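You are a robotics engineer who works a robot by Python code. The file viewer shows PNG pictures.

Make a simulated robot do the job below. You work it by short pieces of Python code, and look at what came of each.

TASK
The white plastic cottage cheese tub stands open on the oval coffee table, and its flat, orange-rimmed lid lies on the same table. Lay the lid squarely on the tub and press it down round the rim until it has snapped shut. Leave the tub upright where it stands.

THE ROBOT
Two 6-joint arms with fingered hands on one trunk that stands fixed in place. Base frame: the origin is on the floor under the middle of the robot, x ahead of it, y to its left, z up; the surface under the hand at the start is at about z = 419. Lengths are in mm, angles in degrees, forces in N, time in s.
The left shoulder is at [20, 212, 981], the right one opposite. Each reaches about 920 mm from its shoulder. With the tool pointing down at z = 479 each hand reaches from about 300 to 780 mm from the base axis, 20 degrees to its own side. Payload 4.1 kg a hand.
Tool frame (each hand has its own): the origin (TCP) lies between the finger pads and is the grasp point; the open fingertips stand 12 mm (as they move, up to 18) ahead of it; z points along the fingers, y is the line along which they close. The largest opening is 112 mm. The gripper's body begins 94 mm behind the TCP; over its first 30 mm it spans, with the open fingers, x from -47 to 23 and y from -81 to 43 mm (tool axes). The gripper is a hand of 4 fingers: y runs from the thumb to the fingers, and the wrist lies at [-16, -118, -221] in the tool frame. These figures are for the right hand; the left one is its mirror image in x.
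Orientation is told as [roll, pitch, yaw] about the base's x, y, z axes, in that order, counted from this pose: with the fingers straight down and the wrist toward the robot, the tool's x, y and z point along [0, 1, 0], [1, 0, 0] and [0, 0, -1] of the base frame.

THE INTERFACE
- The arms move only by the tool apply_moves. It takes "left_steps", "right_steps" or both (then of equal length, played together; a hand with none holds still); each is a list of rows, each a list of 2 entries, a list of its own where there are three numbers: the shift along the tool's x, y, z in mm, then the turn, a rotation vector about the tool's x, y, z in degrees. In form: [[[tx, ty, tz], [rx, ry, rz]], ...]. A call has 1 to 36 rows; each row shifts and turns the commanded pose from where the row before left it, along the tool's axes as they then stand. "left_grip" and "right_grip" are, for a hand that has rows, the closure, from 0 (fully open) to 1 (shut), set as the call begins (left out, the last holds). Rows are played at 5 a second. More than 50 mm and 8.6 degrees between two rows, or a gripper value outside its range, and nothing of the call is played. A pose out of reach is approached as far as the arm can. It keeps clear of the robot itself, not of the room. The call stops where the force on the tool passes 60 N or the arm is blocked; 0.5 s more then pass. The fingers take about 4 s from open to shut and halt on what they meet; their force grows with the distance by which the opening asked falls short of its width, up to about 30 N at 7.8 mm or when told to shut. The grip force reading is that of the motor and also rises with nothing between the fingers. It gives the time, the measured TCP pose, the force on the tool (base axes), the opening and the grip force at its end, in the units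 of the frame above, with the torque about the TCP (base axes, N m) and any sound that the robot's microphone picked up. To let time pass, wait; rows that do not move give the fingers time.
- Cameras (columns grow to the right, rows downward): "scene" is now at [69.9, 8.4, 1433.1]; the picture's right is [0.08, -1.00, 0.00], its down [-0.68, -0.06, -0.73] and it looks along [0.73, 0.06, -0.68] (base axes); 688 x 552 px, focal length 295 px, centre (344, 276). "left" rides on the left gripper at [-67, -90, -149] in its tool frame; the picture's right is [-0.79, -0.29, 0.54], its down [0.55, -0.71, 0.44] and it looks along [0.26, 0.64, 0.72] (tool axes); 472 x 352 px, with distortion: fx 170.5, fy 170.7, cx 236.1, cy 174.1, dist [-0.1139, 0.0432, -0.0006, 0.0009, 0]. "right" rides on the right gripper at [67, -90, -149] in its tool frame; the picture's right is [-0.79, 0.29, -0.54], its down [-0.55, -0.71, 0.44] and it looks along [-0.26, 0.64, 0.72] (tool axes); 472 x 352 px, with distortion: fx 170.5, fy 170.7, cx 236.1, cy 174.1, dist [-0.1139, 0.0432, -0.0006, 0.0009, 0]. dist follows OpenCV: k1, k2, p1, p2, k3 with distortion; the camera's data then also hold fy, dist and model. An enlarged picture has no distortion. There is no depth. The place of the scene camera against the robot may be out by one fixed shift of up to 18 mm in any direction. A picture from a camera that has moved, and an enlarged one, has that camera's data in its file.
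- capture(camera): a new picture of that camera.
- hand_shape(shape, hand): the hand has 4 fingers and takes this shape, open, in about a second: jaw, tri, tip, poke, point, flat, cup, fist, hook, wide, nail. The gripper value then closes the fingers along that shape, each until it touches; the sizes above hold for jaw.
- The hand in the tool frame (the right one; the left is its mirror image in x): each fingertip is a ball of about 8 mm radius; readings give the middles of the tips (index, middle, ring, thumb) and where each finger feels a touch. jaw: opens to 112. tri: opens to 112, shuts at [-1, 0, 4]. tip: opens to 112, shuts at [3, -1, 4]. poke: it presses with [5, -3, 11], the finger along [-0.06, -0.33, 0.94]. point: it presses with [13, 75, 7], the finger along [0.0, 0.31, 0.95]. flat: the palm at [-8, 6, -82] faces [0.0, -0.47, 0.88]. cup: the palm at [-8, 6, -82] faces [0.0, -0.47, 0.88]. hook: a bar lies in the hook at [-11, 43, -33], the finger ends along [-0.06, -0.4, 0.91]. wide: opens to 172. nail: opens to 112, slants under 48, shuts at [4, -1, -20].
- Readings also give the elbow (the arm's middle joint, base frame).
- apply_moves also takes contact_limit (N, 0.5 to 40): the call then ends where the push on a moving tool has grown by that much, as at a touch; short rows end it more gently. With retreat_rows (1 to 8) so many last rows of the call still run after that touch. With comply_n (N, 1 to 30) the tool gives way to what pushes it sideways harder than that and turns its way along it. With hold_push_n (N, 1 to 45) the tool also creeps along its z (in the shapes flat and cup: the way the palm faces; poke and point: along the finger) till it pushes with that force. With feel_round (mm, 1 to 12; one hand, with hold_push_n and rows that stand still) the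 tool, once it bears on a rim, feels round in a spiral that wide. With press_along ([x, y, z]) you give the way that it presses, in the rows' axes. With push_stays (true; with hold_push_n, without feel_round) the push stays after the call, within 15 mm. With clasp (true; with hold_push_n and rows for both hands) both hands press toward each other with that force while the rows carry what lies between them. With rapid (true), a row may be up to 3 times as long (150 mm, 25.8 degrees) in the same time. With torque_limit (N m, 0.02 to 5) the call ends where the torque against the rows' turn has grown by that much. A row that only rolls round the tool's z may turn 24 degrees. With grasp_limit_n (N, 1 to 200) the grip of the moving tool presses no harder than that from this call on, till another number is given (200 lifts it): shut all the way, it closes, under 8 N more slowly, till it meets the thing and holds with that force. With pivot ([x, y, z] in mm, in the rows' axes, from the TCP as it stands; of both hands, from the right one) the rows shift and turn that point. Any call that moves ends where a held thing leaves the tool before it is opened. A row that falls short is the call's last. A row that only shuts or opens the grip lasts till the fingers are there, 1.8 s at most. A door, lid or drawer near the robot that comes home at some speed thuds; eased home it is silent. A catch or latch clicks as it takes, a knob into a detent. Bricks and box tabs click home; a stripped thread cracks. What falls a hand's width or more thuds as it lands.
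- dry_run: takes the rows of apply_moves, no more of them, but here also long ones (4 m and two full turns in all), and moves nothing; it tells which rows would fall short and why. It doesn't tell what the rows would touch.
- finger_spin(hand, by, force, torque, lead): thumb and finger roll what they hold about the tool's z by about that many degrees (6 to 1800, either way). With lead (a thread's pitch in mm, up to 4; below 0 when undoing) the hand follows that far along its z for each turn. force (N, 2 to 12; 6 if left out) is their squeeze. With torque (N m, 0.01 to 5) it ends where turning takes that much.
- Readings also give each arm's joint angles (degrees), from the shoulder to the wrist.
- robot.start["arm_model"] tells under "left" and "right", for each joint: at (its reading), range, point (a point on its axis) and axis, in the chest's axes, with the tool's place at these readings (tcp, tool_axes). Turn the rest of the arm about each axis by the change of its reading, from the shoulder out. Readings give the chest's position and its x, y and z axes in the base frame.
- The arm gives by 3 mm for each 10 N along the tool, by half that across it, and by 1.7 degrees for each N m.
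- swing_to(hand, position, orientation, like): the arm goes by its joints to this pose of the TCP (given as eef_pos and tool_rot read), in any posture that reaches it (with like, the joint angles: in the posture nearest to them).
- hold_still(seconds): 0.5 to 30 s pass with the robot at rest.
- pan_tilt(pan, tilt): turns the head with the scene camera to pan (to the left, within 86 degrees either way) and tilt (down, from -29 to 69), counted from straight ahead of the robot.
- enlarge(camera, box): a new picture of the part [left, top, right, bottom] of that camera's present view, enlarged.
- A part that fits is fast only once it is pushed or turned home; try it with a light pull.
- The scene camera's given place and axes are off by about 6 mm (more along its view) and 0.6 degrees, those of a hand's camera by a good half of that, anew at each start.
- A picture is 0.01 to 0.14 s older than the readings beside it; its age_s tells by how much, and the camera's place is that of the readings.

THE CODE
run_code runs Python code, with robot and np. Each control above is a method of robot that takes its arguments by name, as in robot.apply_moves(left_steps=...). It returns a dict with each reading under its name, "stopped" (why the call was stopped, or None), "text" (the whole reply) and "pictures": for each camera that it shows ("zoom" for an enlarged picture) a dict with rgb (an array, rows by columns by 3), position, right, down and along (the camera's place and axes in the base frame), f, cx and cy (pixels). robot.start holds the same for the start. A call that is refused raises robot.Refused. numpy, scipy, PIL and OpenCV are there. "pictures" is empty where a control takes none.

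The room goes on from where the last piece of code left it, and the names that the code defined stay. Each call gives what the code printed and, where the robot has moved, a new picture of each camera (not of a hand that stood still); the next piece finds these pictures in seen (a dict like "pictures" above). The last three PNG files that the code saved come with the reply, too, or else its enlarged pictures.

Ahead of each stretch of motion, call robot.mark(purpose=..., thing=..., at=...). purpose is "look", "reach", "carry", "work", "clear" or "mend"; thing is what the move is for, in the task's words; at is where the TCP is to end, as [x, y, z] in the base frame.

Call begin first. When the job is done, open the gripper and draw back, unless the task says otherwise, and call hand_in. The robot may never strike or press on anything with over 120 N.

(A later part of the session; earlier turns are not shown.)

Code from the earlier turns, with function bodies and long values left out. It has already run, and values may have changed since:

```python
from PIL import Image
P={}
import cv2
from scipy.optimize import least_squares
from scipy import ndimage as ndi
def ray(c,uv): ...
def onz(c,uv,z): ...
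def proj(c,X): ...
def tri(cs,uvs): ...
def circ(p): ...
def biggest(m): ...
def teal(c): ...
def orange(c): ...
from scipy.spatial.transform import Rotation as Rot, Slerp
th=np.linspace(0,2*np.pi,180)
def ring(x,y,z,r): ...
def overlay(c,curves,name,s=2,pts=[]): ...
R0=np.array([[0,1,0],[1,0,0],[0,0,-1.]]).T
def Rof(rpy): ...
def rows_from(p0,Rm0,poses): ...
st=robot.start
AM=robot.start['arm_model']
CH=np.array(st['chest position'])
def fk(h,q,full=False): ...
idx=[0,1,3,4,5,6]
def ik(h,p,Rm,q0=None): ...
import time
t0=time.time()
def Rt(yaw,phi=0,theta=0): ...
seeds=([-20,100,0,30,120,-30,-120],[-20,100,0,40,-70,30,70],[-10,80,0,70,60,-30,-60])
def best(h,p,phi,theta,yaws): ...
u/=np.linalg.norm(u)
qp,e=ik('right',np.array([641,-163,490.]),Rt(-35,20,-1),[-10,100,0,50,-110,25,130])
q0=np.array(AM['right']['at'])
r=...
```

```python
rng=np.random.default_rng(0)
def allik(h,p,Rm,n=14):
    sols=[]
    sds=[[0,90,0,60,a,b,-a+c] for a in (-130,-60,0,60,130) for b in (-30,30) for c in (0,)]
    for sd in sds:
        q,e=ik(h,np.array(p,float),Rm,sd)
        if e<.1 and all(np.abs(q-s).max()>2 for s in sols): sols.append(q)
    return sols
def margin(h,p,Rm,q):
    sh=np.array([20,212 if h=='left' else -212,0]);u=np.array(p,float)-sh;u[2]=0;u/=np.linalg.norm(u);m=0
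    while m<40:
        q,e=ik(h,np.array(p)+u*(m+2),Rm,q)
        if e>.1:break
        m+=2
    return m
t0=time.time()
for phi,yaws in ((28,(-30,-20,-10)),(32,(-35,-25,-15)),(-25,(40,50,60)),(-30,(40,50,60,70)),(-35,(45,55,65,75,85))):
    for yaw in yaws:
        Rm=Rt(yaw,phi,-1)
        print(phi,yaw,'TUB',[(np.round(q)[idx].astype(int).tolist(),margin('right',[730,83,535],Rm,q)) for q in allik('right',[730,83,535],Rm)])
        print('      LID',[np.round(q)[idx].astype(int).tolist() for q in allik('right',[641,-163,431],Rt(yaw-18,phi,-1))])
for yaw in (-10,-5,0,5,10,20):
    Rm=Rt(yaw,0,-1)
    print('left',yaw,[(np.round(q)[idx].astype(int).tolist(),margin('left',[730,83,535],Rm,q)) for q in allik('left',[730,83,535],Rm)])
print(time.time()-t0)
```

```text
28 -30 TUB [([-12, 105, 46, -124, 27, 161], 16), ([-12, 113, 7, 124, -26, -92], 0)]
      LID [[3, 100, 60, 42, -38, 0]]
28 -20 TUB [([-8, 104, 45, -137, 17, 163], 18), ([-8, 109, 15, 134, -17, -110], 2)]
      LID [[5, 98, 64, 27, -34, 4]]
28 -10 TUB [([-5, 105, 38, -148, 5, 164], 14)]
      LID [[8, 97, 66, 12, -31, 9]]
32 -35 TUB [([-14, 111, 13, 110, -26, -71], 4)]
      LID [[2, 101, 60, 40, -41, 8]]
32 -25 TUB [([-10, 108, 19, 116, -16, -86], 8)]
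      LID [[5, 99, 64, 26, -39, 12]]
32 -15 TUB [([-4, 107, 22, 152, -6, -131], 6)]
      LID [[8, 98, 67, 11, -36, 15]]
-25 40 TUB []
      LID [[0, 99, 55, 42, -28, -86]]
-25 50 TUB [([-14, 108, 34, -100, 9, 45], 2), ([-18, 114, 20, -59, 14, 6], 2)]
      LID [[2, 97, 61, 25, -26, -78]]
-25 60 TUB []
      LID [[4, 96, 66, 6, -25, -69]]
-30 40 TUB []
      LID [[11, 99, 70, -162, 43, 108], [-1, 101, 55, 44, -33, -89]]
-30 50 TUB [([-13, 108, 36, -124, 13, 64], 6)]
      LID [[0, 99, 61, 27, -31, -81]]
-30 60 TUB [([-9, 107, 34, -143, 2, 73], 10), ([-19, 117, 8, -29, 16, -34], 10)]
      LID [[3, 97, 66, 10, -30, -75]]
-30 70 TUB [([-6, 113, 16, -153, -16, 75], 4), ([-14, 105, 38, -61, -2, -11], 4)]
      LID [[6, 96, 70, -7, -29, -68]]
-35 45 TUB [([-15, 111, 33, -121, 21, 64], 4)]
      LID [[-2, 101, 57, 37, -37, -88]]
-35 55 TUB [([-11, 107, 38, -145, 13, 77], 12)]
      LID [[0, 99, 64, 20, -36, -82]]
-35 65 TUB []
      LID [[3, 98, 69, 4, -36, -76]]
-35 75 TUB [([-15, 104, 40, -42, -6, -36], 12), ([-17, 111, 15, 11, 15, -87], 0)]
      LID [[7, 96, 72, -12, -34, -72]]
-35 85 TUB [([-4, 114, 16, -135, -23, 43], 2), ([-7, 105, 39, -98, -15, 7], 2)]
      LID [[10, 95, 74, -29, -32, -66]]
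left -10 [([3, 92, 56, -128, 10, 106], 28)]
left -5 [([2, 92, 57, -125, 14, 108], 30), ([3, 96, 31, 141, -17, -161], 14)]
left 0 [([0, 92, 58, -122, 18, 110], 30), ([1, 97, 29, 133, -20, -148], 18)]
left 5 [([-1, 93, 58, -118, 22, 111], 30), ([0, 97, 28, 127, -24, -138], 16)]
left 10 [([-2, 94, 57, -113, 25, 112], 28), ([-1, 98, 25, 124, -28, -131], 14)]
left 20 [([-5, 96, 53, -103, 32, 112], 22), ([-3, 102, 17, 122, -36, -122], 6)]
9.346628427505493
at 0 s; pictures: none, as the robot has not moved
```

```python
S0=robot.start['pictures']['scene']
print('remote',onz(S0,[(403,336),(407,330),(438,353),(443,346)],425)+[9,3,0])
print('edge',onz(S0,[(300,415),(350,430),(400,436),(450,434)],419)+[9,3,0])
for p in ([570,-10,431],[585,-10,431],[600,-20,431]):
    for h in ('right','left'):
        for yaw in (-10,0,10):
            q,e=ik(h,np.array(p,float),Rt(yaw,0,-1),[0,90,0,70,50,-20,-55]);print(p,h,yaw,round(e,1),np.round(q))
def dry(h,pl,cur):
    return robot.dry_run(**{h+'_steps':rows_from(cur[h+'_eef_pos'],Rof(cur[h+'_tool_rot']),[(np.array(p,float),Rm) for p,Rm in pl])})['text']
print(dry('right',[([641,-162,480],Rt(0,0,-1)),([641,-162,430],Rt(0,0,-1)),([580,-10,430],Rt(5,0,-1)),([580,-10,480],Rt(5,0,-1)),([610,-200,500],Rt(15))],st))
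print(dry('left',[([580,-10,480],Rt(0,0,-1)),([580,-10,430],Rt(0,0,-1)),([600,0,560],Rt(0,0,-1)),([730,83,565],Rt(0,0,-1)),([730,83,530],Rt(0,0,-1)),([738,83,530],Rt(0,0,-1))],st))
```

```text
remote [[ 813.97 -170.27  425.  ]
 [ 845.87 -188.84  425.  ]
 [ 744.72 -301.92  425.  ]
 [ 778.92 -326.57  425.  ]]
edge [[ 468.32  192.16  419.  ]
 [ 435.3    21.97  419.  ]
 [ 430.76 -138.14  419.  ]
 [ 450.2  -298.06  419.  ]]
[570, -10, 431] right -10 0.0 [-14. 102.   0.  58.  66. -34. -55.]
[570, -10, 431] right 0 0.0 [-13. 100.   0.  62.  54. -30. -52.]
[570, -10, 431] right 10 0.0 [-12.  99.   0.  65.  41. -26. -49.]
[570, -10, 431] left -10 0.0 [-14. 100.   0.  62.  47. -25. -53.]
[570, -10, 431] left 0 0.0 [-15. 101.   0.  59.  59. -29. -56.]
[570, -10, 431] left 10 0.0 [-16. 103.   0.  55.  71. -34. -58.]
[585, -10, 431] right -10 0.0 [-13. 102.   0.  54.  70. -32. -61.]
[585, -10, 431] right 0 0.0 [-12. 101.   0.  57.  59. -27. -59.]
[585, -10, 431] right 10 0.0 [-11. 100.   0.  60.  47. -23. -56.]
[585, -10, 431] left -10 0.0 [-12. 101.   0.  57.  53. -22. -61.]
[585, -10, 431] left 0 0.0 [-14. 102.   0.  54.  65. -27. -63.]
[585, -10, 431] left 10 0.0 [-15. 104.   0.  50.  75. -32. -65.]
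[600, -20, 431] right -10 0.0 [-11. 103.   0.  50.  73. -30. -66.]
[600, -20, 431] right 0 0.0 [-10. 101.   0.  54.  63. -25. -65.]
[600, -20, 431] right 10 0.0 [ -9. 100.   0.  56.  51. -20. -63.]
[600, -20, 431] left -10 0.0 [-12. 103.   0.  49.  66. -19. -75.]
[600, -20, 431] left 0 0.0 [-13. 104.   0.  47.  74. -25. -74.]
[600, -20, 431] left 10 0.0 [-14. 106.   0.  43.  83. -31. -74.]
every row is in reach
right fingertips at the last pose, as now bent (base frame): [[669.0, -173.0, 496.0], [676.0, -195.0, 496.0], [681.0, -217.0, 500.0], [549.0, -217.0, 498.0]]
every row is in reach
left fingertips at the last pose, as now bent (base frame): [[802.0, 72.0, 527.0], [803.0, 95.0, 527.0], [803.0, 118.0, 531.0], [675.0, 84.0, 527.0]]
at 0 s; pictures: scene
```

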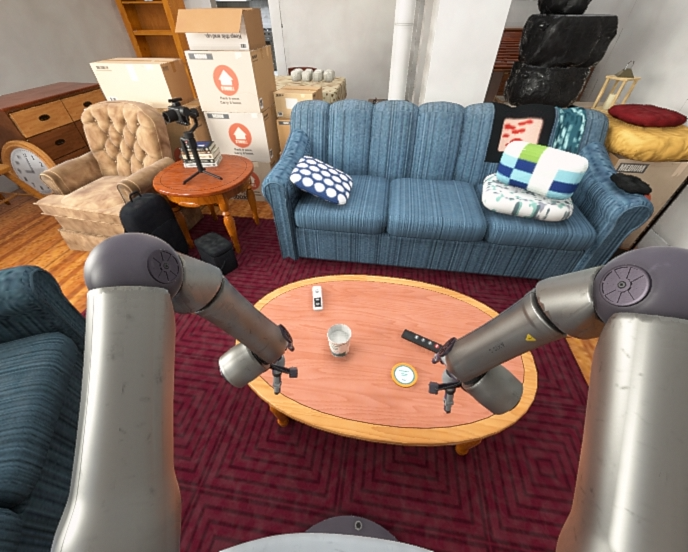

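```python
cur=dict(st); LOG=[]
def upd(r,show=True):
    cur.update({k:v for k,v in r.items() if k not in('pictures',)}); LOG.append(r)
    if show: print(r['text'])
    return r
def pose(h): return np.array(cur[h+'_eef_pos'],float),Rof(cur[h+'_tool_rot'])
def bez(pts,s):
    pts=[np.array(p,float) for p in pts]
    while len(pts)>1: pts=[a+(b-a)*s for a,b in zip(pts[:-1],pts[1:])]
    return pts[0]
def plan(h,ctrl,R1=None,step=28,n=None,ease=True):
    p0,Ra=pose(h); R1=Ra if R1 is None else R1
    ss=np.linspace(0,1,200); C=np.array([bez([p0]+list(ctrl),s) for s in ss]); L=np.r_[0,np.cumsum(np.linalg.norm(np.diff(C,axis=0),axis=1))]
    ang=np.degrees(Rot.from_matrix(Ra.T@R1).magnitude())
    if n is None: n=int(max(2,np.ceil(L[-1]/step),np.ceil(ang/5)))
    sl=Slerp([0,1],Rot.from_matrix([Ra,R1])); out=[]
    for i in range(1,n+1):
        t=i/n; e=t*t*(3-2*t) if ease else t
        out.append((np.array([np.interp(e*L[-1],L,C[:,k]) for k in range(3)]),sl(e).as_matrix()))
    return out
def rows(h,pl): return rows_from(*pose(h),pl)
def joints(h,pl):
    q=cur[h+'_joint angles']
    for p,Rm in pl:
        q,e=ik(h,p,Rm,q); print(np.round(p),round(e,1),np.round(q))
pl=plan('right',[[625,-166,620],[641,-162,475]],Rt(-10,0,-1))
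joints('right',pl)
d=robot.dry_run(right_steps=rows('right',pl))['text'];print(d)
if 'every row' in d:
    robot.mark(purpose='reach',thing='lid',at=[641,-162,431])
    upd(robot.hand_shape(shape='tri',hand='right'),False)
    upd(robot.apply_moves(right_steps=rows('right',pl),right_grip=0))
```

```text
[ 460. -208.  726.] 0.0 [ -5.  42.   0. 129.  36. -34. -39.]
[ 475. -204.  716.] 0.0 [ -5.  45.   0. 126.  37. -34. -40.]
[ 496. -199.  700.] 0.0 [ -5.  48.   0. 120.  39. -33. -41.]
[ 522. -192.  679.] 0.0 [ -4.  53.   0. 114.  41. -31. -44.]
[ 550. -185.  654.] 0.0 [ -4.  58.   0. 105.  45. -30. -47.]
[ 577. -178.  624.] 0.0 [ -3.  64.   0.  97.  48. -28. -51.]
[ 600. -172.  591.] 0.0 [ -2.  70.   0.  87.  52. -27. -55.]
[ 618. -168.  557.] 0.0 [ -1.  76.   0.  79.  56. -25. -60.]
[ 630. -165.  525.] 0.0 [  0.  81.   0.  71.  59. -24. -63.]
[ 637. -163.  499.] 0.0 [  1.  86.   0.  65.  62. -23. -66.]
[ 640. -162.  481.] 0.0 [  2.  89.   0.  61.  63. -23. -68.]
[ 641. -162.  475.] 0.0 [  2.  90.   0.  59.  64. -23. -69.]
every row is in reach
right fingertips at the last pose, as now bent (base frame): [[706.0, -162.0, 472.0], [703.0, -184.0, 472.0], [699.0, -207.0, 476.0], [579.0, -151.0, 472.0]]
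t: 3.8
left_eef_pos: [480.9, 212.1, 702.1]
left_tool_rot: [-0.1, 0.0, 0.0]
left_force: [0.3, -0.5, 0.5]
left_moment: [0.0, 0.02, -0.02]
left_opening: 111.4
left_finger_force: 0.0
left_shape: jaw
left_fingertips: [[-12.4, 62.8, 4.7], [10.4, 64.3, 4.3], [33.9, 63.7, -0.4], [0.3, -64.2, 2.0]]
left_joint angles: [-2.7, 46.6, 0.0, 124.5, 32.9, -33.7, -38.5]
left_elbow: [315.8, 279.0, 1200.7]
right_eef_pos: [641.3, -162.8, 474.6]
right_tool_rot: [0.1, -0.7, -9.9]
right_force: [-0.7, 1.3, 0.3]
right_moment: [-0.01, 0.01, 0.01]
right_opening: 111.8
right_finger_force: 0.1
right_shape: tri
right_fingertips: [[13.0, 62.7, 3.9], [-11.4, 64.4, 3.7], [-27.9, -21.2, -44.8], [-0.1, -63.6, 2.1]]
right_joint angles: [2.4, 90.0, 0.0, 58.7, 64.9, -22.2, -70.2]
right_elbow: [393.1, -213.8, 939.0]
right joints allow a turn about the tool's z of: [60.0, -20.0]
chest position: [-0.4, 0.1, 980.1]
chest axes: [[1.0, 0.0, 0.0], [0.0, 1.0, 0.0], [0.0, 0.0, 1.0]]
head pan, tilt: [4.8, 43.1]
at 4 s; pictures: scene, right
```

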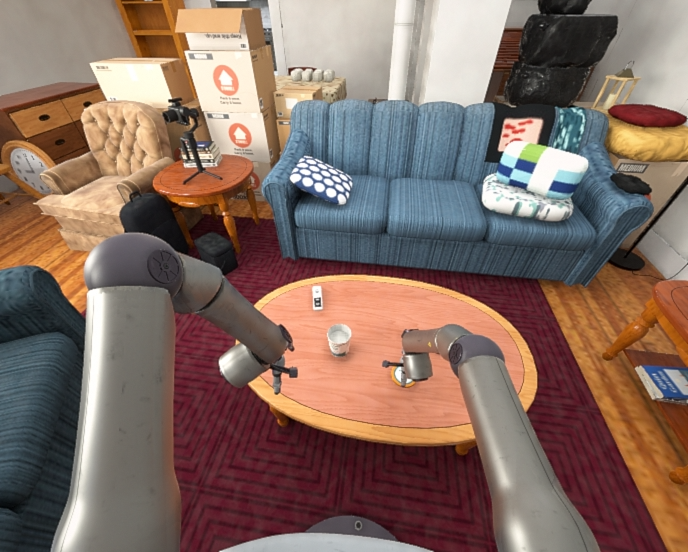

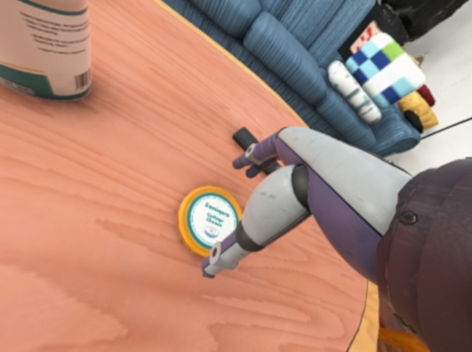

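```python
P['r_lid3']=c=robot.enlarge(camera='right',box=[150,150,290,285])['pictures']['zoom']
P['l_hand1']=robot.enlarge(camera='left',box=[350,30,470,140])['pictures']['zoom']
def teal_edge(c):
    a=cv2.GaussianBlur(c['rgb'],(3,3),0.7); h=cv2.cvtColor(a,cv2.COLOR_RGB2HSV); a=a.astype(int)
    t=(a[...,1]-a[...,0]>0)&(a[...,1]>45)&(h[...,1]>60)
    o=(h[...,0]>=12)&(h[...,0]<28)&(h[...,1]>160)
    tt=(h[...,0]>80)&(h[...,0]<100)&(h[...,1]>110)
    e=t&~ndi.binary_erosion(t)&ndi.binary_dilation(o,iterations=3)&ndi.binary_dilation(tt,iterations=3)
    v,u=np.nonzero(e);return np.c_[u,v].astype(float)
def rcirc(p):
    x,y,r,s=circ(p)
    f=lambda a:np.hypot(p[:,0]-a[0],p[:,1]-a[1])-a[2]
    s=least_squares(f,[x,y,r],loss='cauchy',f_scale=.3);return np.r_[s.x,np.median(np.abs(s.fun)),len(p)]
for z in (422,426,430):
    print(z,rcirc(onz(c,teal_edge(c),z)),rcirc(onz(P['r_lid2'],teal_edge(P['r_lid2']),z)))
def tips(h):
    p,Rm=pose(h);return p+np.array(cur[h+'_fingertips'])@Rm.T
print(tips('right'))
x,y,r,_,_=rcirc(onz(c,teal_edge(c),426))
def ball(c,X,r=8):
    d=X-c['position'];d/=np.linalg.norm(d);a=np.cross(d,c['right']);a/=np.linalg.norm(a);b=np.cross(d,a)
    t=th[::4];return X+r*(np.outer(np.cos(t),a)+np.outer(np.sin(t),b))
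overlay(c,[ring(x,y,426,r)]+[ball(c,X) for X in tips('right')],'a.png')
overlay(P['l_hand1'],[ring(x,y,426,r)]+[ball(P['l_hand1'],X) for X in tips('right')],'b.png')
```

```text
422 [ 644.37 -164.56   37.66    0.13  230.  ] [ 643.79 -161.02   38.11    0.17  579.  ]
426 [ 642.74 -162.9    36.91    0.13  230.  ] [ 641.37 -160.86   37.78    0.17  579.  ]
430 [ 641.11 -161.24   36.16    0.12  230.  ] [ 638.94 -160.7    37.44    0.16  579.  ]
[[ 705.34 -160.77  471.49]
 [ 702.82 -185.1   471.67]
 [ 615.07 -186.62  519.09]
 [ 578.66 -151.97  471.72]]
at 4 s; pictures: a.png, b.png
```

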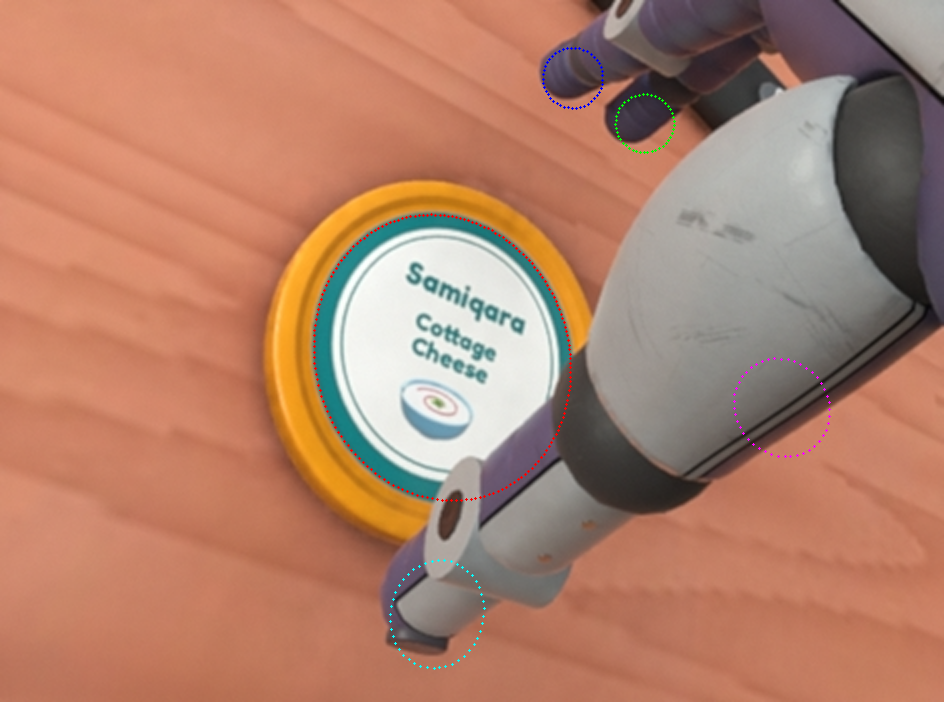

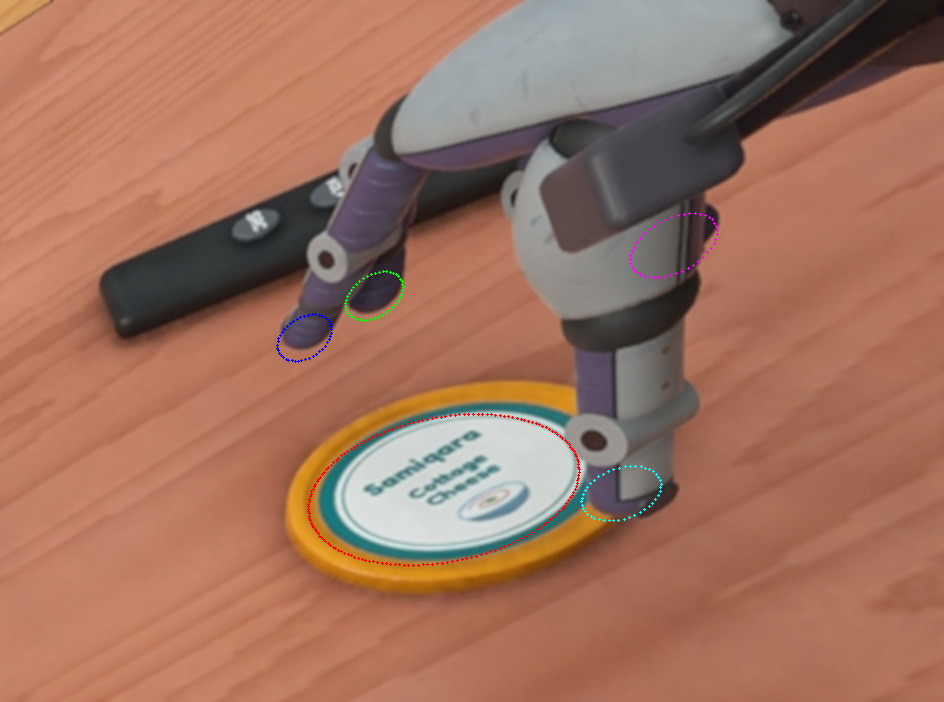

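```python
def brief(r,h):
    for l in r['text'].split('\n'):
        o='left' if h=='right' else 'right'
        if l.startswith((o+'_','chest','head',h+'_elbow',h+'_shape')): continue
        print(l)
    print('stopped:',r['stopped']);print()
Z=[[0,0,0],[0,0,0]]
_,Ra=pose('right')
r=upd(robot.apply_moves(right_steps=rows('right',plan('right',[[642.3,-164,439]],n=3))),False)
r=upd(robot.apply_moves(right_steps=rows('right',plan('right',[[642.3,-164,426]],R1=Ra,n=9,ease=False)),contact_limit=2.5),False);brief(r,'right');print(tips('right'))
```

```text
t: 6.9
right_eef_pos: [643.8, -162.9, 430.2]
right_tool_rot: [0.2, -0.8, -9.9]
right_force: [-0.3, 0.0, 0.5]
right_moment: [0.01, 0.03, 0.0]
right_opening: 111.7
right_finger_force: 0.1
right_fingertips: [[13.0, 62.7, 3.9], [-11.4, 64.4, 3.7], [-27.9, -21.2, -44.8], [-0.7, -65.0, 1.7]]
right_touch: [-, -, -, [-0.1, -64.5, 10.1]]
right_joint angles: [4.8, 97.5, 0.0, 48.0, 69.2, -19.8, -76.9]
right joints allow a turn about the tool's z of: [50.0, -60.0]
stopped in row 7 (right hand): the force on the tool changed by as much as was asked; the commanded pose now lies on the row's line, as far along as the tool got
stopped: stopped in row 7 (right hand): the force on the tool changed by as much as was asked; the commanded pose now lies on the row's line, as far along as the tool got

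[[ 707.85 -160.87  427.22]
 [ 705.33 -185.2   427.36]
 [ 617.48 -186.79  474.6 ]
 [ 579.68 -152.41  427.59]]
at 7 s; pictures: scene, right
```

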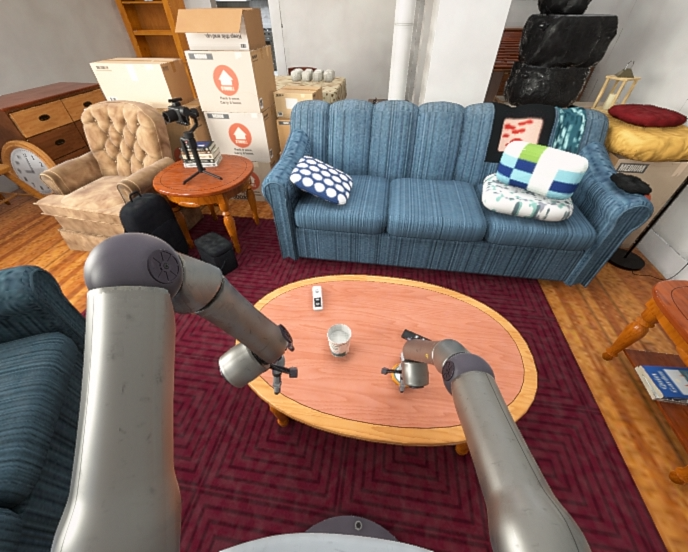

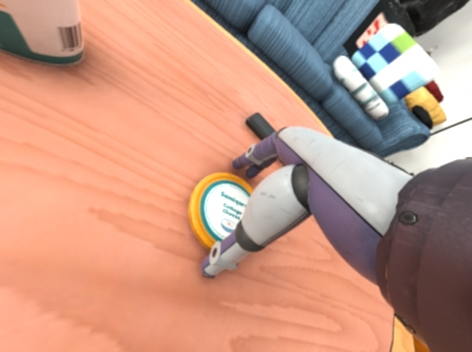

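```python
r=upd(robot.apply_moves(right_steps=[Z]*8,right_grip=0.3,grasp_limit_n=6,hold_push_n=1.5),False);brief(r,'right');print(tips('right'))
P['r_g1']=robot.enlarge(camera='right',box=[160,140,300,285])['pictures']['zoom']
P['l_g1']=robot.enlarge(camera='left',box=[360,60,460,140])['pictures']['zoom']
overlay(P['r_g1'],[],'a.png');overlay(P['l_g1'],[],'b.png')
```

```text
t: 9.2
right_eef_pos: [643.6, -162.5, 431.2]
right_tool_rot: [0.2, -0.6, -9.9]
right_force: [0.5, 0.3, 3.0]
right_mean force: [-0.28, 0.03, 1.68]
right_moment: [0.01, 0.14, 0.0]
right_opening: 92.9
right_finger_force: 6.0
right_fingertips: [[10.6, 52.6, 5.0], [-11.1, 54.5, 4.6], [-27.2, -25.3, -62.8], [-0.9, -54.5, 2.3]]
right_touch: [[8.9, 47.0, 3.8], [-9.6, 47.8, 4.2], -, [0.9, -51.8, 4.9]]
right_joint angles: [4.7, 97.3, 0.0, 48.2, 69.7, -19.8, -77.3]
right joints allow a turn about the tool's z of: [50.0, -60.0]
stopped: None

[[ 697.29 -161.09  426.79]
 [ 695.43 -182.8   427.13]
 [ 613.32 -185.05  493.64]
 [ 589.78 -154.01  428.33]]
at 9 s; pictures: scene, right, a.png, b.png
```

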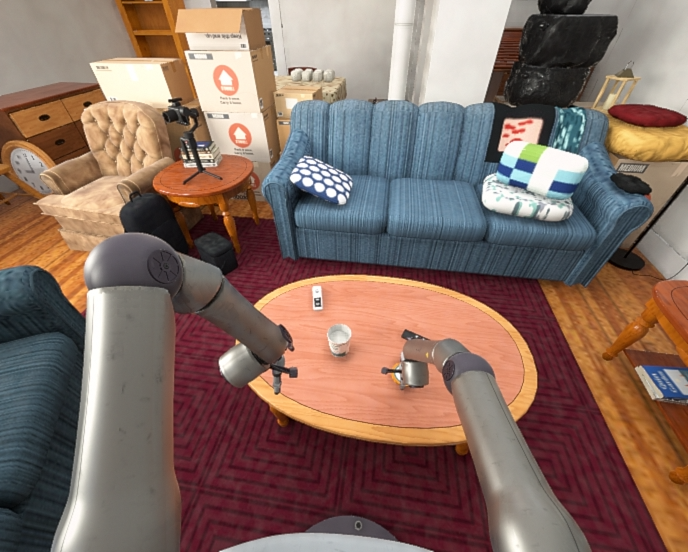

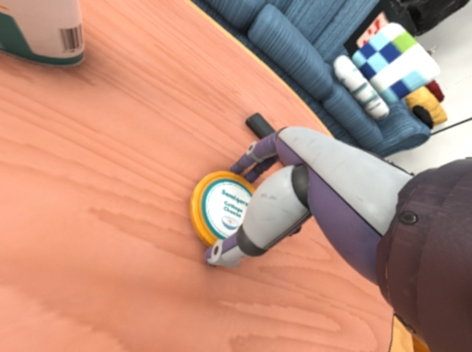

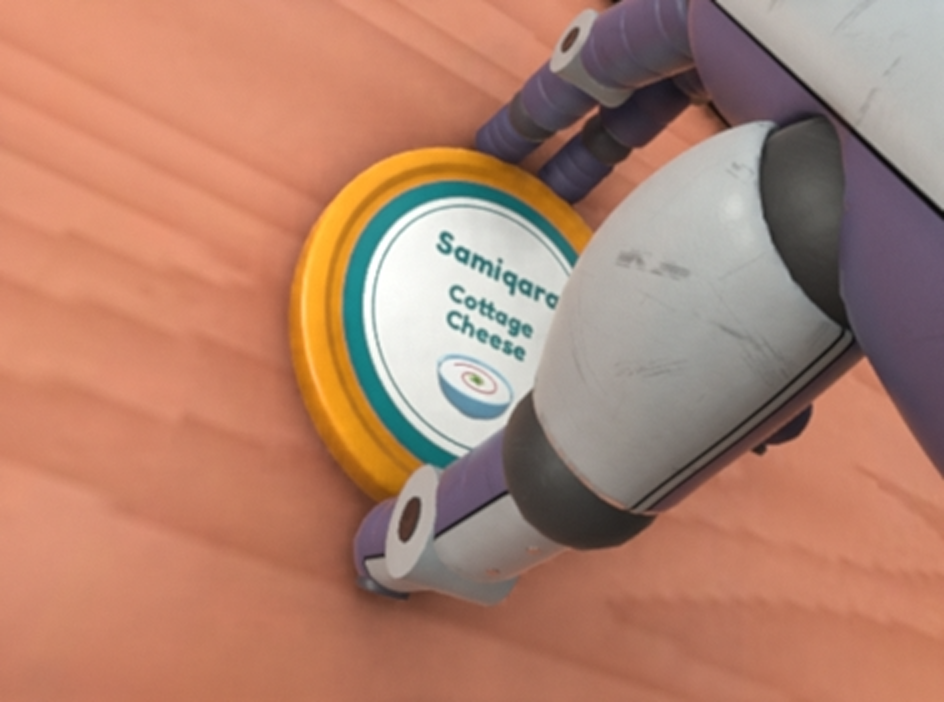

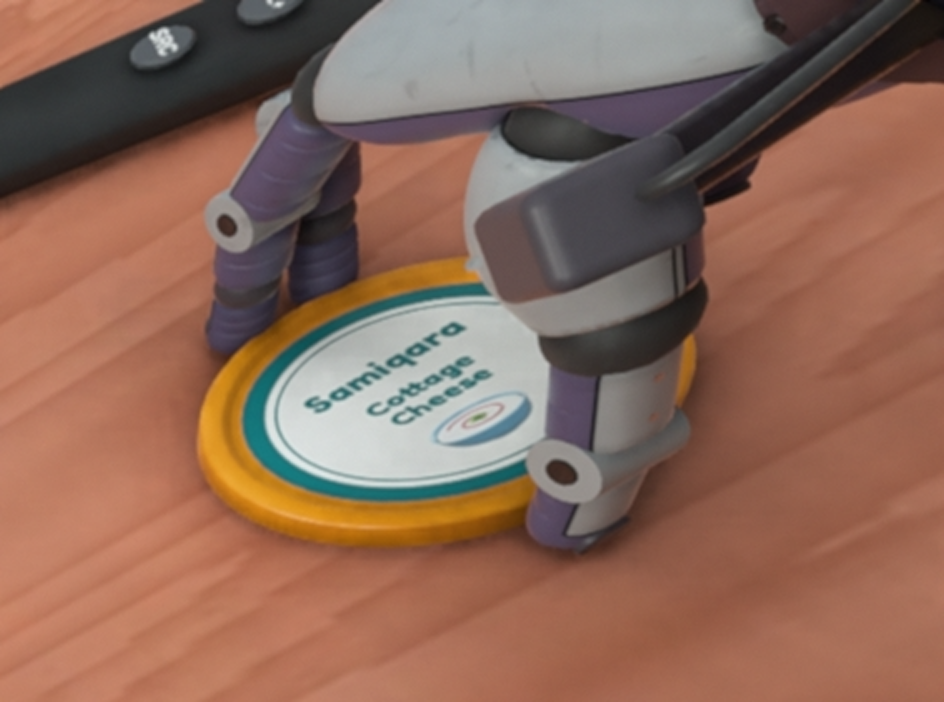

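```python
robot.mark(purpose='carry',thing='lid',at=[590,-25,431])
p0,Ra=pose('right')
R1=Rot.from_euler('z',10,degrees=True).as_matrix()@Ra
pl=plan('right',[p0+[0,0,20],[590,-25,452],[590,-25,431.8]],R1,n=10)
r=upd(robot.apply_moves(right_steps=rows('right',pl)),False);brief(r,'right');print(tips('right'))
P['r_g2']=robot.enlarge(camera='right',box=[160,140,300,285])['pictures']['zoom']
u=proj(robot.start['pictures']['left'],np.array([590,-25,440.]))[0];print(u)
P['l_g2']=robot.enlarge(camera='left',box=[int(u[0]-45),int(u[1]-35),int(u[0]+45),int(u[1]+35)])['pictures']['zoom']
overlay(P['r_g2'],[],'a.png');overlay(P['l_g2'],[],'b.png')
```

```text
t: 11.5
right_eef_pos: [590.7, -24.4, 431.4]
right_tool_rot: [-0.2, -0.7, 0.0]
right_force: [0.5, -0.7, 5.2]
right_moment: [-0.03, 0.22, 0.03]
right_opening: 92.9
right_finger_force: 6.1
right_fingertips: [[10.5, 50.3, 6.4], [-11.1, 54.5, 4.6], [-27.2, -25.3, -62.8], [0.3, -54.5, 4.3]]
right_touch: [-, [-9.9, 47.7, 3.6], -, [0.5, -53.4, 7.9]]
right_joint angles: [-10.3, 100.2, 0.0, 57.4, 58.8, -26.3, -60.3]
right joints allow a turn about the tool's z of: [50.0, -30.0]
stopped: None

[[641.07 -13.92 425.58]
 [645.25 -35.52 427.5 ]
 [564.63 -51.38 493.98]
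 [536.26 -24.12 426.43]]
[363.21 150.05]
at 12 s; pictures: scene, right, a.png, b.png
```

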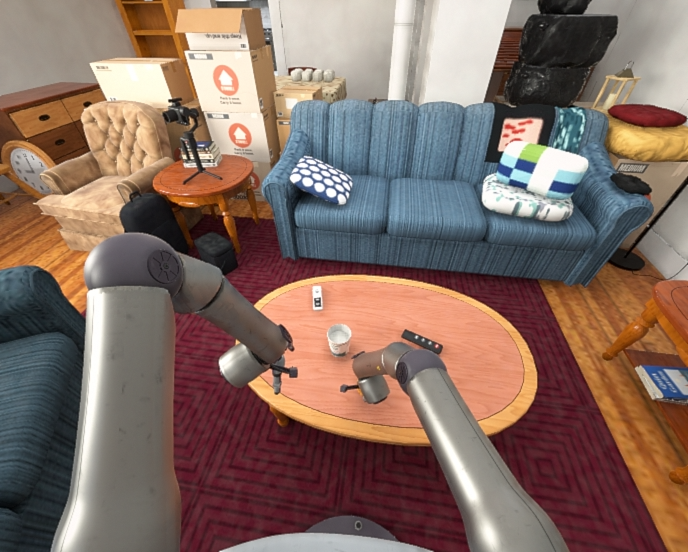

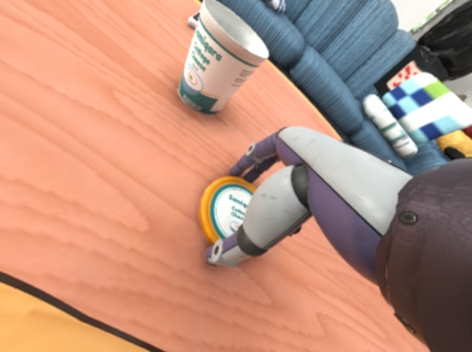

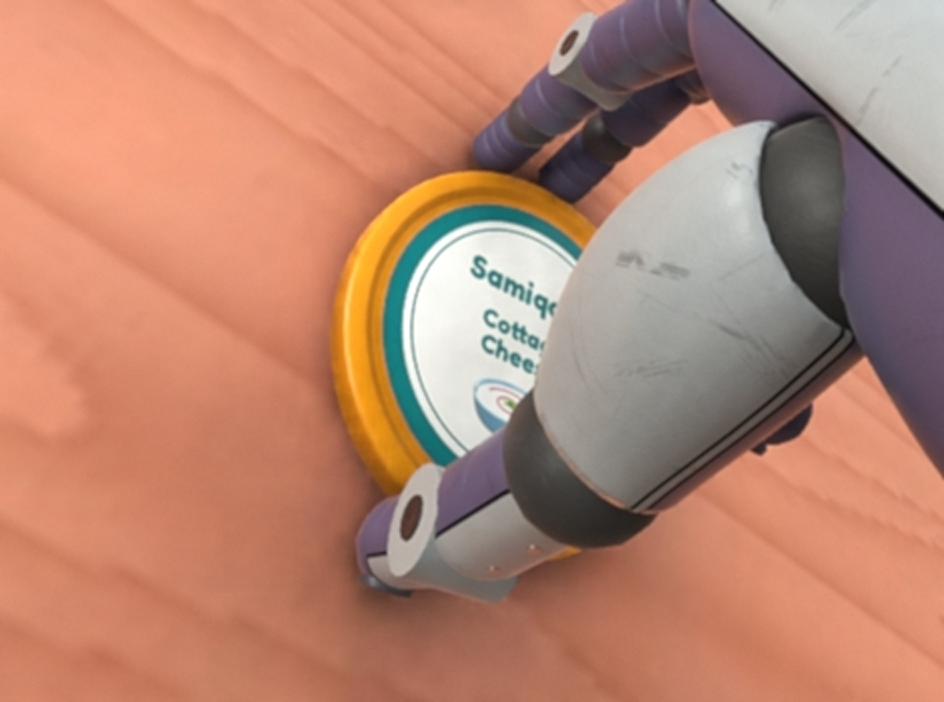

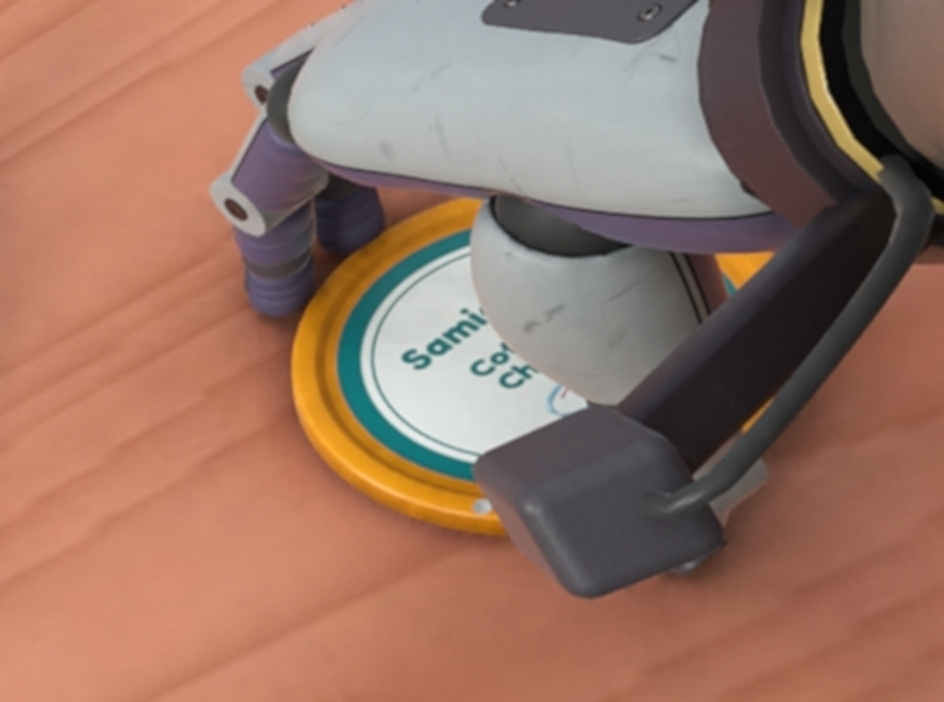

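```python
def fitlid(c,r=37.6,z0=426,free=True):
    uv=teal_edge(c); x,y,_,_,_=rcirc(onz(c,uv,z0)); d=ray(c,uv); o=c['position']
    def f(a):
        n=np.array([a[3],a[4],1.]) if free else np.array([0,0,1.]); C=a[:3]
        X=o+d*(((C-o)@n)/(d@n))[:,None]
        return np.linalg.norm(X-C,axis=1)-r
    s=least_squares(f,[x,y,z0,0,0],loss='cauchy',f_scale=.3,x_scale=[1,1,1,.02,.02])
    return s.x[:3],np.degrees(s.x[3:]),np.median(np.abs(s.fun))
for k,rr in (('r_g1',LOG[-2]),('r_g2',LOG[-1])):
    for free in (False,True):
        C,t,e=fitlid(P[k],free=free); print(k,C,t,e,'tool',Rof(rr['right_tool_rot']).T@(C-rr['right_eef_pos']))
print(fitlid(P['r_lid3'],free=False))
P['r_tub2']=robot.enlarge(camera='right',box=[160,0,290,122])['pictures']['zoom']
overlay(P['r_tub2'],[ring(730,83,530,45.3),ring(730,83,419.3,38)],'a.png')
print(LOG[-1]['text'])
```

```text
r_g1 [ 648.42 -166.42  422.74] [0. 0.] 0.10802502652787638 tool [-3.07  5.34  8.51]
r_g1 [ 646.62 -165.39  425.98] [ 1.49 -0.21] 0.08789948018855398 tool [-2.35  3.42  5.25]
r_g2 [595.34 -37.95 421.4 ] [0. 0.] 0.11453894717639912 tool [-13.51   4.52  10.1 ]
r_g2 [592.16 -36.53 426.34] [ 1.9 -0.3] 0.09659710406972977 tool [-12.11   1.4    5.12]
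(array([ 644.24, -164.43,  422.32]), array([0., 0.]), np.float64(0.12819293830563083))
t: 11.5
left_eef_pos: [480.9, 212.1, 702.1]
left_tool_rot: [-0.1, 0.0, 0.0]
left_force: [-0.5, 0.4, 0.2]
left_moment: [0.0, 0.0, 0.03]
left_opening: 111.4
left_finger_force: 0.0
left_shape: jaw
left_fingertips: [[-12.4, 62.8, 4.7], [10.4, 64.3, 4.3], [33.9, 63.7, -0.4], [0.3, -64.2, 2.0]]
left_joint angles: [-2.7, 46.6, 0.0, 124.5, 33.0, -33.7, -38.5]
left_elbow: [315.8, 279.0, 1200.7]
right_eef_pos: [590.7, -24.4, 431.4]
right_tool_rot: [-0.2, -0.7, 0.0]
right_force: [0.5, -0.7, 5.2]
right_moment: [-0.03, 0.22, 0.03]
right_opening: 92.9
right_finger_force: 6.1
right_shape: tri
right_fingertips: [[10.5, 50.3, 6.4], [-11.1, 54.5, 4.6], [-27.2, -25.3, -62.8], [0.3, -54.5, 4.3]]
right_touch: [-, [-9.9, 47.7, 3.6], -, [0.5, -53.4, 7.9]]
right_joint angles: [-10.3, 100.2, 0.0, 57.4, 58.8, -26.3, -60.3]
right_elbow: [374.1, -116.2, 903.0]
right joints allow a turn about the tool's z of: [50.0, -30.0]
chest position: [-0.4, 0.1, 980.1]
chest axes: [[1.0, 0.0, 0.0001], [0.0, 1.0, 0.0], [-0.0001, 0.0, 1.0]]
head pan, tilt: [4.8, 43.1]
at 12 s; pictures: a.png
```

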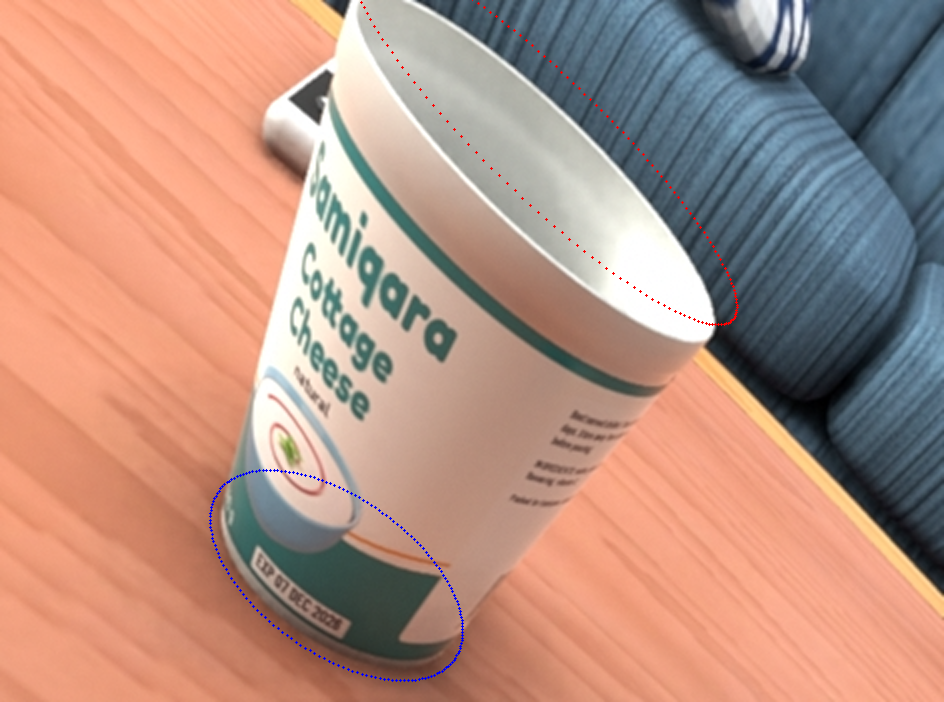

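```python
g1,g2=LOG[-2],LOG[-1]
r=upd(robot.hold_still(seconds=1.0),False);brief(r,'right')
P['r_g3']=robot.enlarge(camera='right',box=[160,140,300,285])['pictures']['zoom']
C,t,e=fitlid(P['r_g3']); print(C,t,e,'tool',Rof(r['right_tool_rot']).T@(C-r['right_eef_pos']))
def rect(c,O,ex,ey,half=70,s=4):
    g=np.arange(-half*s,half*s)/s;U,V=np.meshgrid(g,g)
    X=O+U.reshape(-1,1)*ex+V.reshape(-1,1)*ey;uv=proj(c,X).astype(np.float32).reshape(len(g),len(g),2)
    return cv2.remap(c['rgb'],uv[...,0],uv[...,1],cv2.INTER_CUBIC)
ims=[]
for k,rr in (('r_g1',g1),('r_g2',g2)):
    Rm=Rof(rr['right_tool_rot']);ims.append(rect(P[k],np.array(rr['right_eef_pos'])+5*Rm[:,2],-Rm[:,0],-Rm[:,1]))
Image.fromarray(np.hstack(ims)).save('a.png')
```

```text
t: 12.6
right_eef_pos: [590.5, -24.4, 431.3]
right_tool_rot: [-0.2, -0.6, 0.0]
right_force: [0.2, -1.3, 2.6]
right_mean force: [0.23, -0.24, 2.88]
right_moment: [0.01, 0.14, -0.01]
right_opening: 92.9
right_finger_force: 5.8
right_fingertips: [[10.5, 50.3, 6.4], [-11.1, 54.5, 4.6], [-27.2, -25.3, -62.8], [0.3, -54.5, 4.3]]
right_touch: [-, [-10.5, 49.2, 5.0], -, [1.2, -51.3, 6.0]]
right_joint angles: [-10.2, 100.2, 0.0, 57.4, 59.0, -26.2, -60.5]
stopped: None

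[592.09 -37.13 426.5 ] [ 2.02 -0.17] 0.12273849447215213 tool [-12.72   1.54   4.86]
at 13 s; pictures: scene, a.png
```

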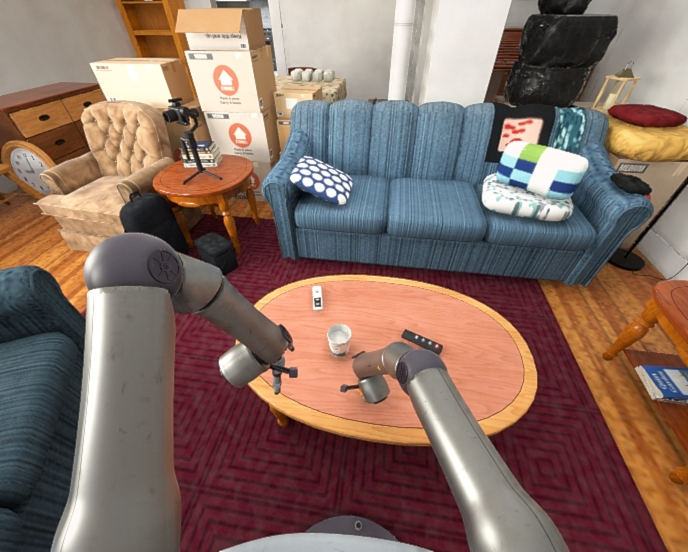

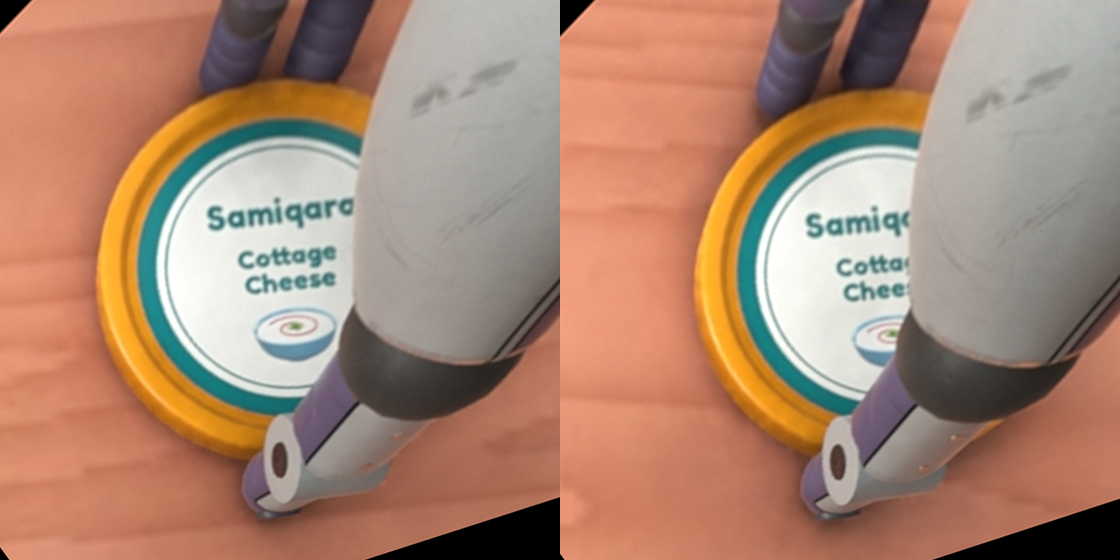

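```python
def camtool(h):
    c=robot.start['pictures'][h];p=np.array(st[h+'_eef_pos']);Rm=Rof(st[h+'_tool_rot'])
    return {'position':Rm.T@(c['position']-p),**{k:Rm.T@c[k] for k in('right','down','along')}}
def camat(h,p,Rm):
    c=dict(robot.start['pictures'][h]);t=camtool(h)
    c['position']=np.array(p)+Rm@t['position']
    for k in('right','down','along'):c[k]=Rm@t[k]
    return c
print(camtool('right'),camtool('left'))
for p,Rm in (([600,-225,520],Rt(15)),([600,-225,560],Rt(15)),([580,-225,560],Rt(20)),([600,-225,540],Rt(10,10)),([620,-215,520],Rt(0,15)),([640,-215,520],Rt(-5,20))):
    c=camat('right',p,Rm);u=proj(c,np.vstack([ring(730,83,545,48),ring(730,83,515,48)]));q,e=ik('right',np.array(p,float),Rm,cur['right_joint angles'])
    print(p,c['position'],u.min(0),u.max(0),round(e,1),np.round(q))
for p in ([592,-37,475],[592,-37,500],[592,-37,431],[690,50,570],[730,83,560]):
    c=camat('left',p,Rt(0));u=proj(c,ring(730,83,524,45));print('L',p,u.min(0),u.max(0))
```

```text
{'position': array([  66.9,  -87.8, -150.2]), 'right': array([-0.79,  0.29, -0.54]), 'down': array([-0.55, -0.71,  0.43]), 'along': array([-0.26,  0.64,  0.72])} {'position': array([ -66.16,  -89.2 , -149.48]), 'right': array([-0.79, -0.29,  0.54]), 'down': array([ 0.55, -0.71,  0.43]), 'along': array([0.26, 0.64, 0.72])}
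[600, -225, 520] [ 497.88 -183.1   670.2 ] [ 85.26 -54.3 ] [174.17  38.9 ] 0.0 [  9.  76.   0.  86.   6. -18. -37.]
[600, -225, 560] [ 497.88 -183.1   710.2 ] [95.78 -5.03] [167.99  61.74] 0.0 [  8.  71.   0.  89.  10. -17. -40.]
[580, -225, 560] [ 474.61 -192.16  710.2 ] [133.64  10.25] [190.89  64.81] 0.0 [  9.  69.   0.  96.  -1. -20. -34.]
[600, -225, 540] [ 506.62 -201.05  699.54] [75.59 18.19] [150.45  73.24] 0.0 [ 12.  73.   0.  90. -13. -18. -11.]
[620, -215, 520] [ 532.2  -189.25  682.4 ] [-13.2   14.42] [114.18  85.39] 0.0 [  21.   79.    0.   68.  112.    9. -132.]
[640, -215, 520] [ 553.54 -195.9   684.02] [-66.64  46.03] [ 92.34 113.57] 0.0 [  19.   80.    0.   62.   94.    9. -105.]
L [592, -37, 475] [122.07 141.37] [156.05 190.82]
L [592, -37, 500] [135.79 149.21] [168.95 196.54]
L [592, -37, 431] [ 93.08 125.18] [129.78 178.85]
L [690, 50, 570] [205.81 178.82] [256.56 238.32]
L [730, 83, 560] [224.25 184.09] [290.04 256.91]
at 13 s; pictures: none, as the robot has not moved
```

```python
p0,Ra=pose('right')
pl=plan('right',[p0+[0,0,60],p0+[0,-10,110],[588,-222,548]],Rt(15,6),n=10)
joints('right',pl)
d=robot.dry_run(right_steps=rows('right',pl))['text'];print(d)
if 'every row' in d:
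    robot.mark(purpose='clear',thing='lid',at=[588,-222,548])
    r=upd(robot.apply_moves(right_steps=[Z,Z]+rows('right',pl),right_grip=0),False);brief(r,'right')
```

```text
[590. -24. 439.] 0.0 [-10.  99.   0.  59.  58. -26. -60.]
[590. -26. 459.] 0.0 [-11.  95.   0.  64.  56. -26. -57.]
[590. -34. 487.] 0.0 [-11.  90.   0.  70.  52. -25. -54.]
[590. -57. 513.] 0.0 [ -9.  85.   0.  77.  44. -24. -49.]
[590. -92. 530.] 0.0 [ -6.  80.   0.  83.  34. -23. -43.]
[ 589. -130.  539.] 0.0 [ -1.  77.   0.  88.  22. -22. -37.]
[ 589. -165.  544.] 0.0 [  3.  74.   0.  91.  11. -21. -31.]
[ 588. -195.  547.] 0.0 [  7.  73.   0.  92.   1. -20. -26.]
[ 588. -215.  548.] 0.0 [  9.  72.   0.  93.  -6. -19. -22.]
[ 588. -222.  548.] 0.0 [ 10.  71.   0.  93.  -9. -19. -20.]
every row is in reach
right fingertips at the last pose, as now bent (base frame): [[633.0, -199.0, 542.0], [642.0, -219.0, 542.0], [572.0, -262.0, 606.0], [535.0, -237.0, 542.0]]
t: 16.7
right_eef_pos: [587.1, -223.6, 546.6]
right_tool_rot: [6.1, -0.3, 14.8]
right_force: [0.1, 0.4, 0.9]
right_moment: [0.02, 0.03, -0.03]
right_opening: 107.9
right_finger_force: 0.0
right_fingertips: [[12.2, 62.3, 4.0], [-11.1, 63.9, 4.4], [-27.4, -20.5, -45.3], [-0.2, -64.0, 2.3]]
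right_joint angles: [10.7, 71.4, 0.0, 93.5, -9.3, -19.4, -20.0]
right joints allow a turn about the tool's z of: [130.0, -10.0]
stopped: None
at 17 s; pictures: scene, right
```

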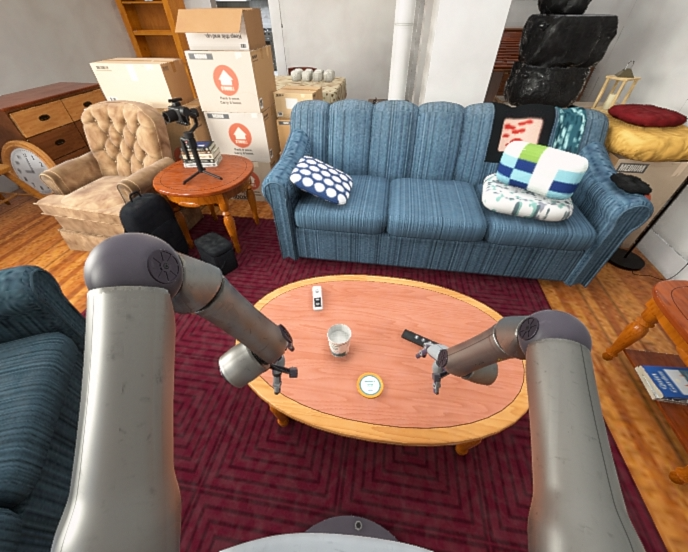

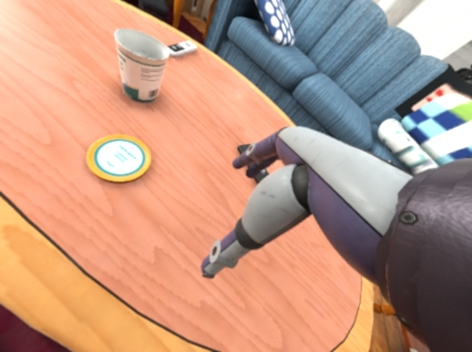

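```python
def zoomat(cam,X,half,base=None):
    c=robot.capture(camera=cam)['pictures'][cam] if base is None else base
    u=proj(c,np.array(X,float))[0];H,W=c['rgb'].shape[:2];hx=half*W/H
    b=[max(0,int(u[0]-hx)),max(0,int(u[1]-half)),min(W,int(u[0]+hx)),min(H,int(u[1]+half))]
    return robot.enlarge(camera=cam,box=b)['pictures']['zoom']
for cam,hf in (('scene',25),('right',32),('left',30)):
    P[cam[0]+'_lidB']=c=zoomat(cam,[592,-37,426],hf);print(cam,rcirc(onz(c,teal_edge(c),425.5)))
P['r_tub3']=zoomat('right',[732,84,485],42)
robot.mark(purpose='reach',thing='lid',at=[592,-43,431])
pl=plan('left',[[560,-20,620],[592,-43,560],[592,-43,472]],Rt(0,0,-1))
d=robot.dry_run(left_steps=rows('left',pl))['text'];print(d,len(pl))
if 'every row' in d:
    r=upd(robot.apply_moves(left_steps=rows('left',pl),left_grip=0),False);brief(r,'left');print(tips('left'))
    P['l_lidC']=c=zoomat('left',[592,-37,440],60);print(rcirc(onz(c,teal_edge(c),425.5)),fitlid(c))
    P['l_tubC']=zoomat('left',[732,84,485],55)
    overlay(P['r_tub3'],[],'a.png');overlay(c,[ball(c,X,7) for X in tips('left')],'b.png');overlay(P['l_tubC'],[],'c.png')
```

```text
scene [581.89 -42.19  38.06   0.14 672.  ]
right [591.65 -36.68  37.89   0.1  433.  ]
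left [591.03 -41.94  38.49   0.19 487.  ]
every row is in reach
left fingertips at the last pose, as now bent (base frame): [[655.0, -54.0, 469.0], [656.0, -31.0, 469.0], [656.0, -8.0, 473.0], [528.0, -42.0, 469.0]] 14
t: 19.8
left_eef_pos: [591.4, -41.3, 471.5]
left_tool_rot: [0.2, -0.8, 0.0]
left_force: [0.4, -0.2, 0.3]
left_moment: [0.03, 0.01, -0.03]
left_opening: 111.6
left_finger_force: 0.0
left_fingertips: [[-12.4, 62.8, 4.7], [10.4, 64.3, 4.3], [33.9, 63.7, -0.4], [0.3, -64.2, 2.0]]
left_joint angles: [-17.4, 98.5, 0.0, 55.1, 74.8, -27.4, -70.8]
left joints allow a turn about the tool's z of: [80.0, -50.0]
stopped: None

[[654.26 -53.68 467.63]
 [655.75 -30.89 468.13]
 [655.09  -7.4  472.91]
 [527.23 -40.99 468.6 ]]
[591.2  -37.66  39.19   0.09 241.  ] (array([587.51, -40.49, 433.33]), array([-0.16,  0.15]), np.float64(0.08262582916706407))
at 20 s; pictures: scene, left, a.png, b.png, c.png
```

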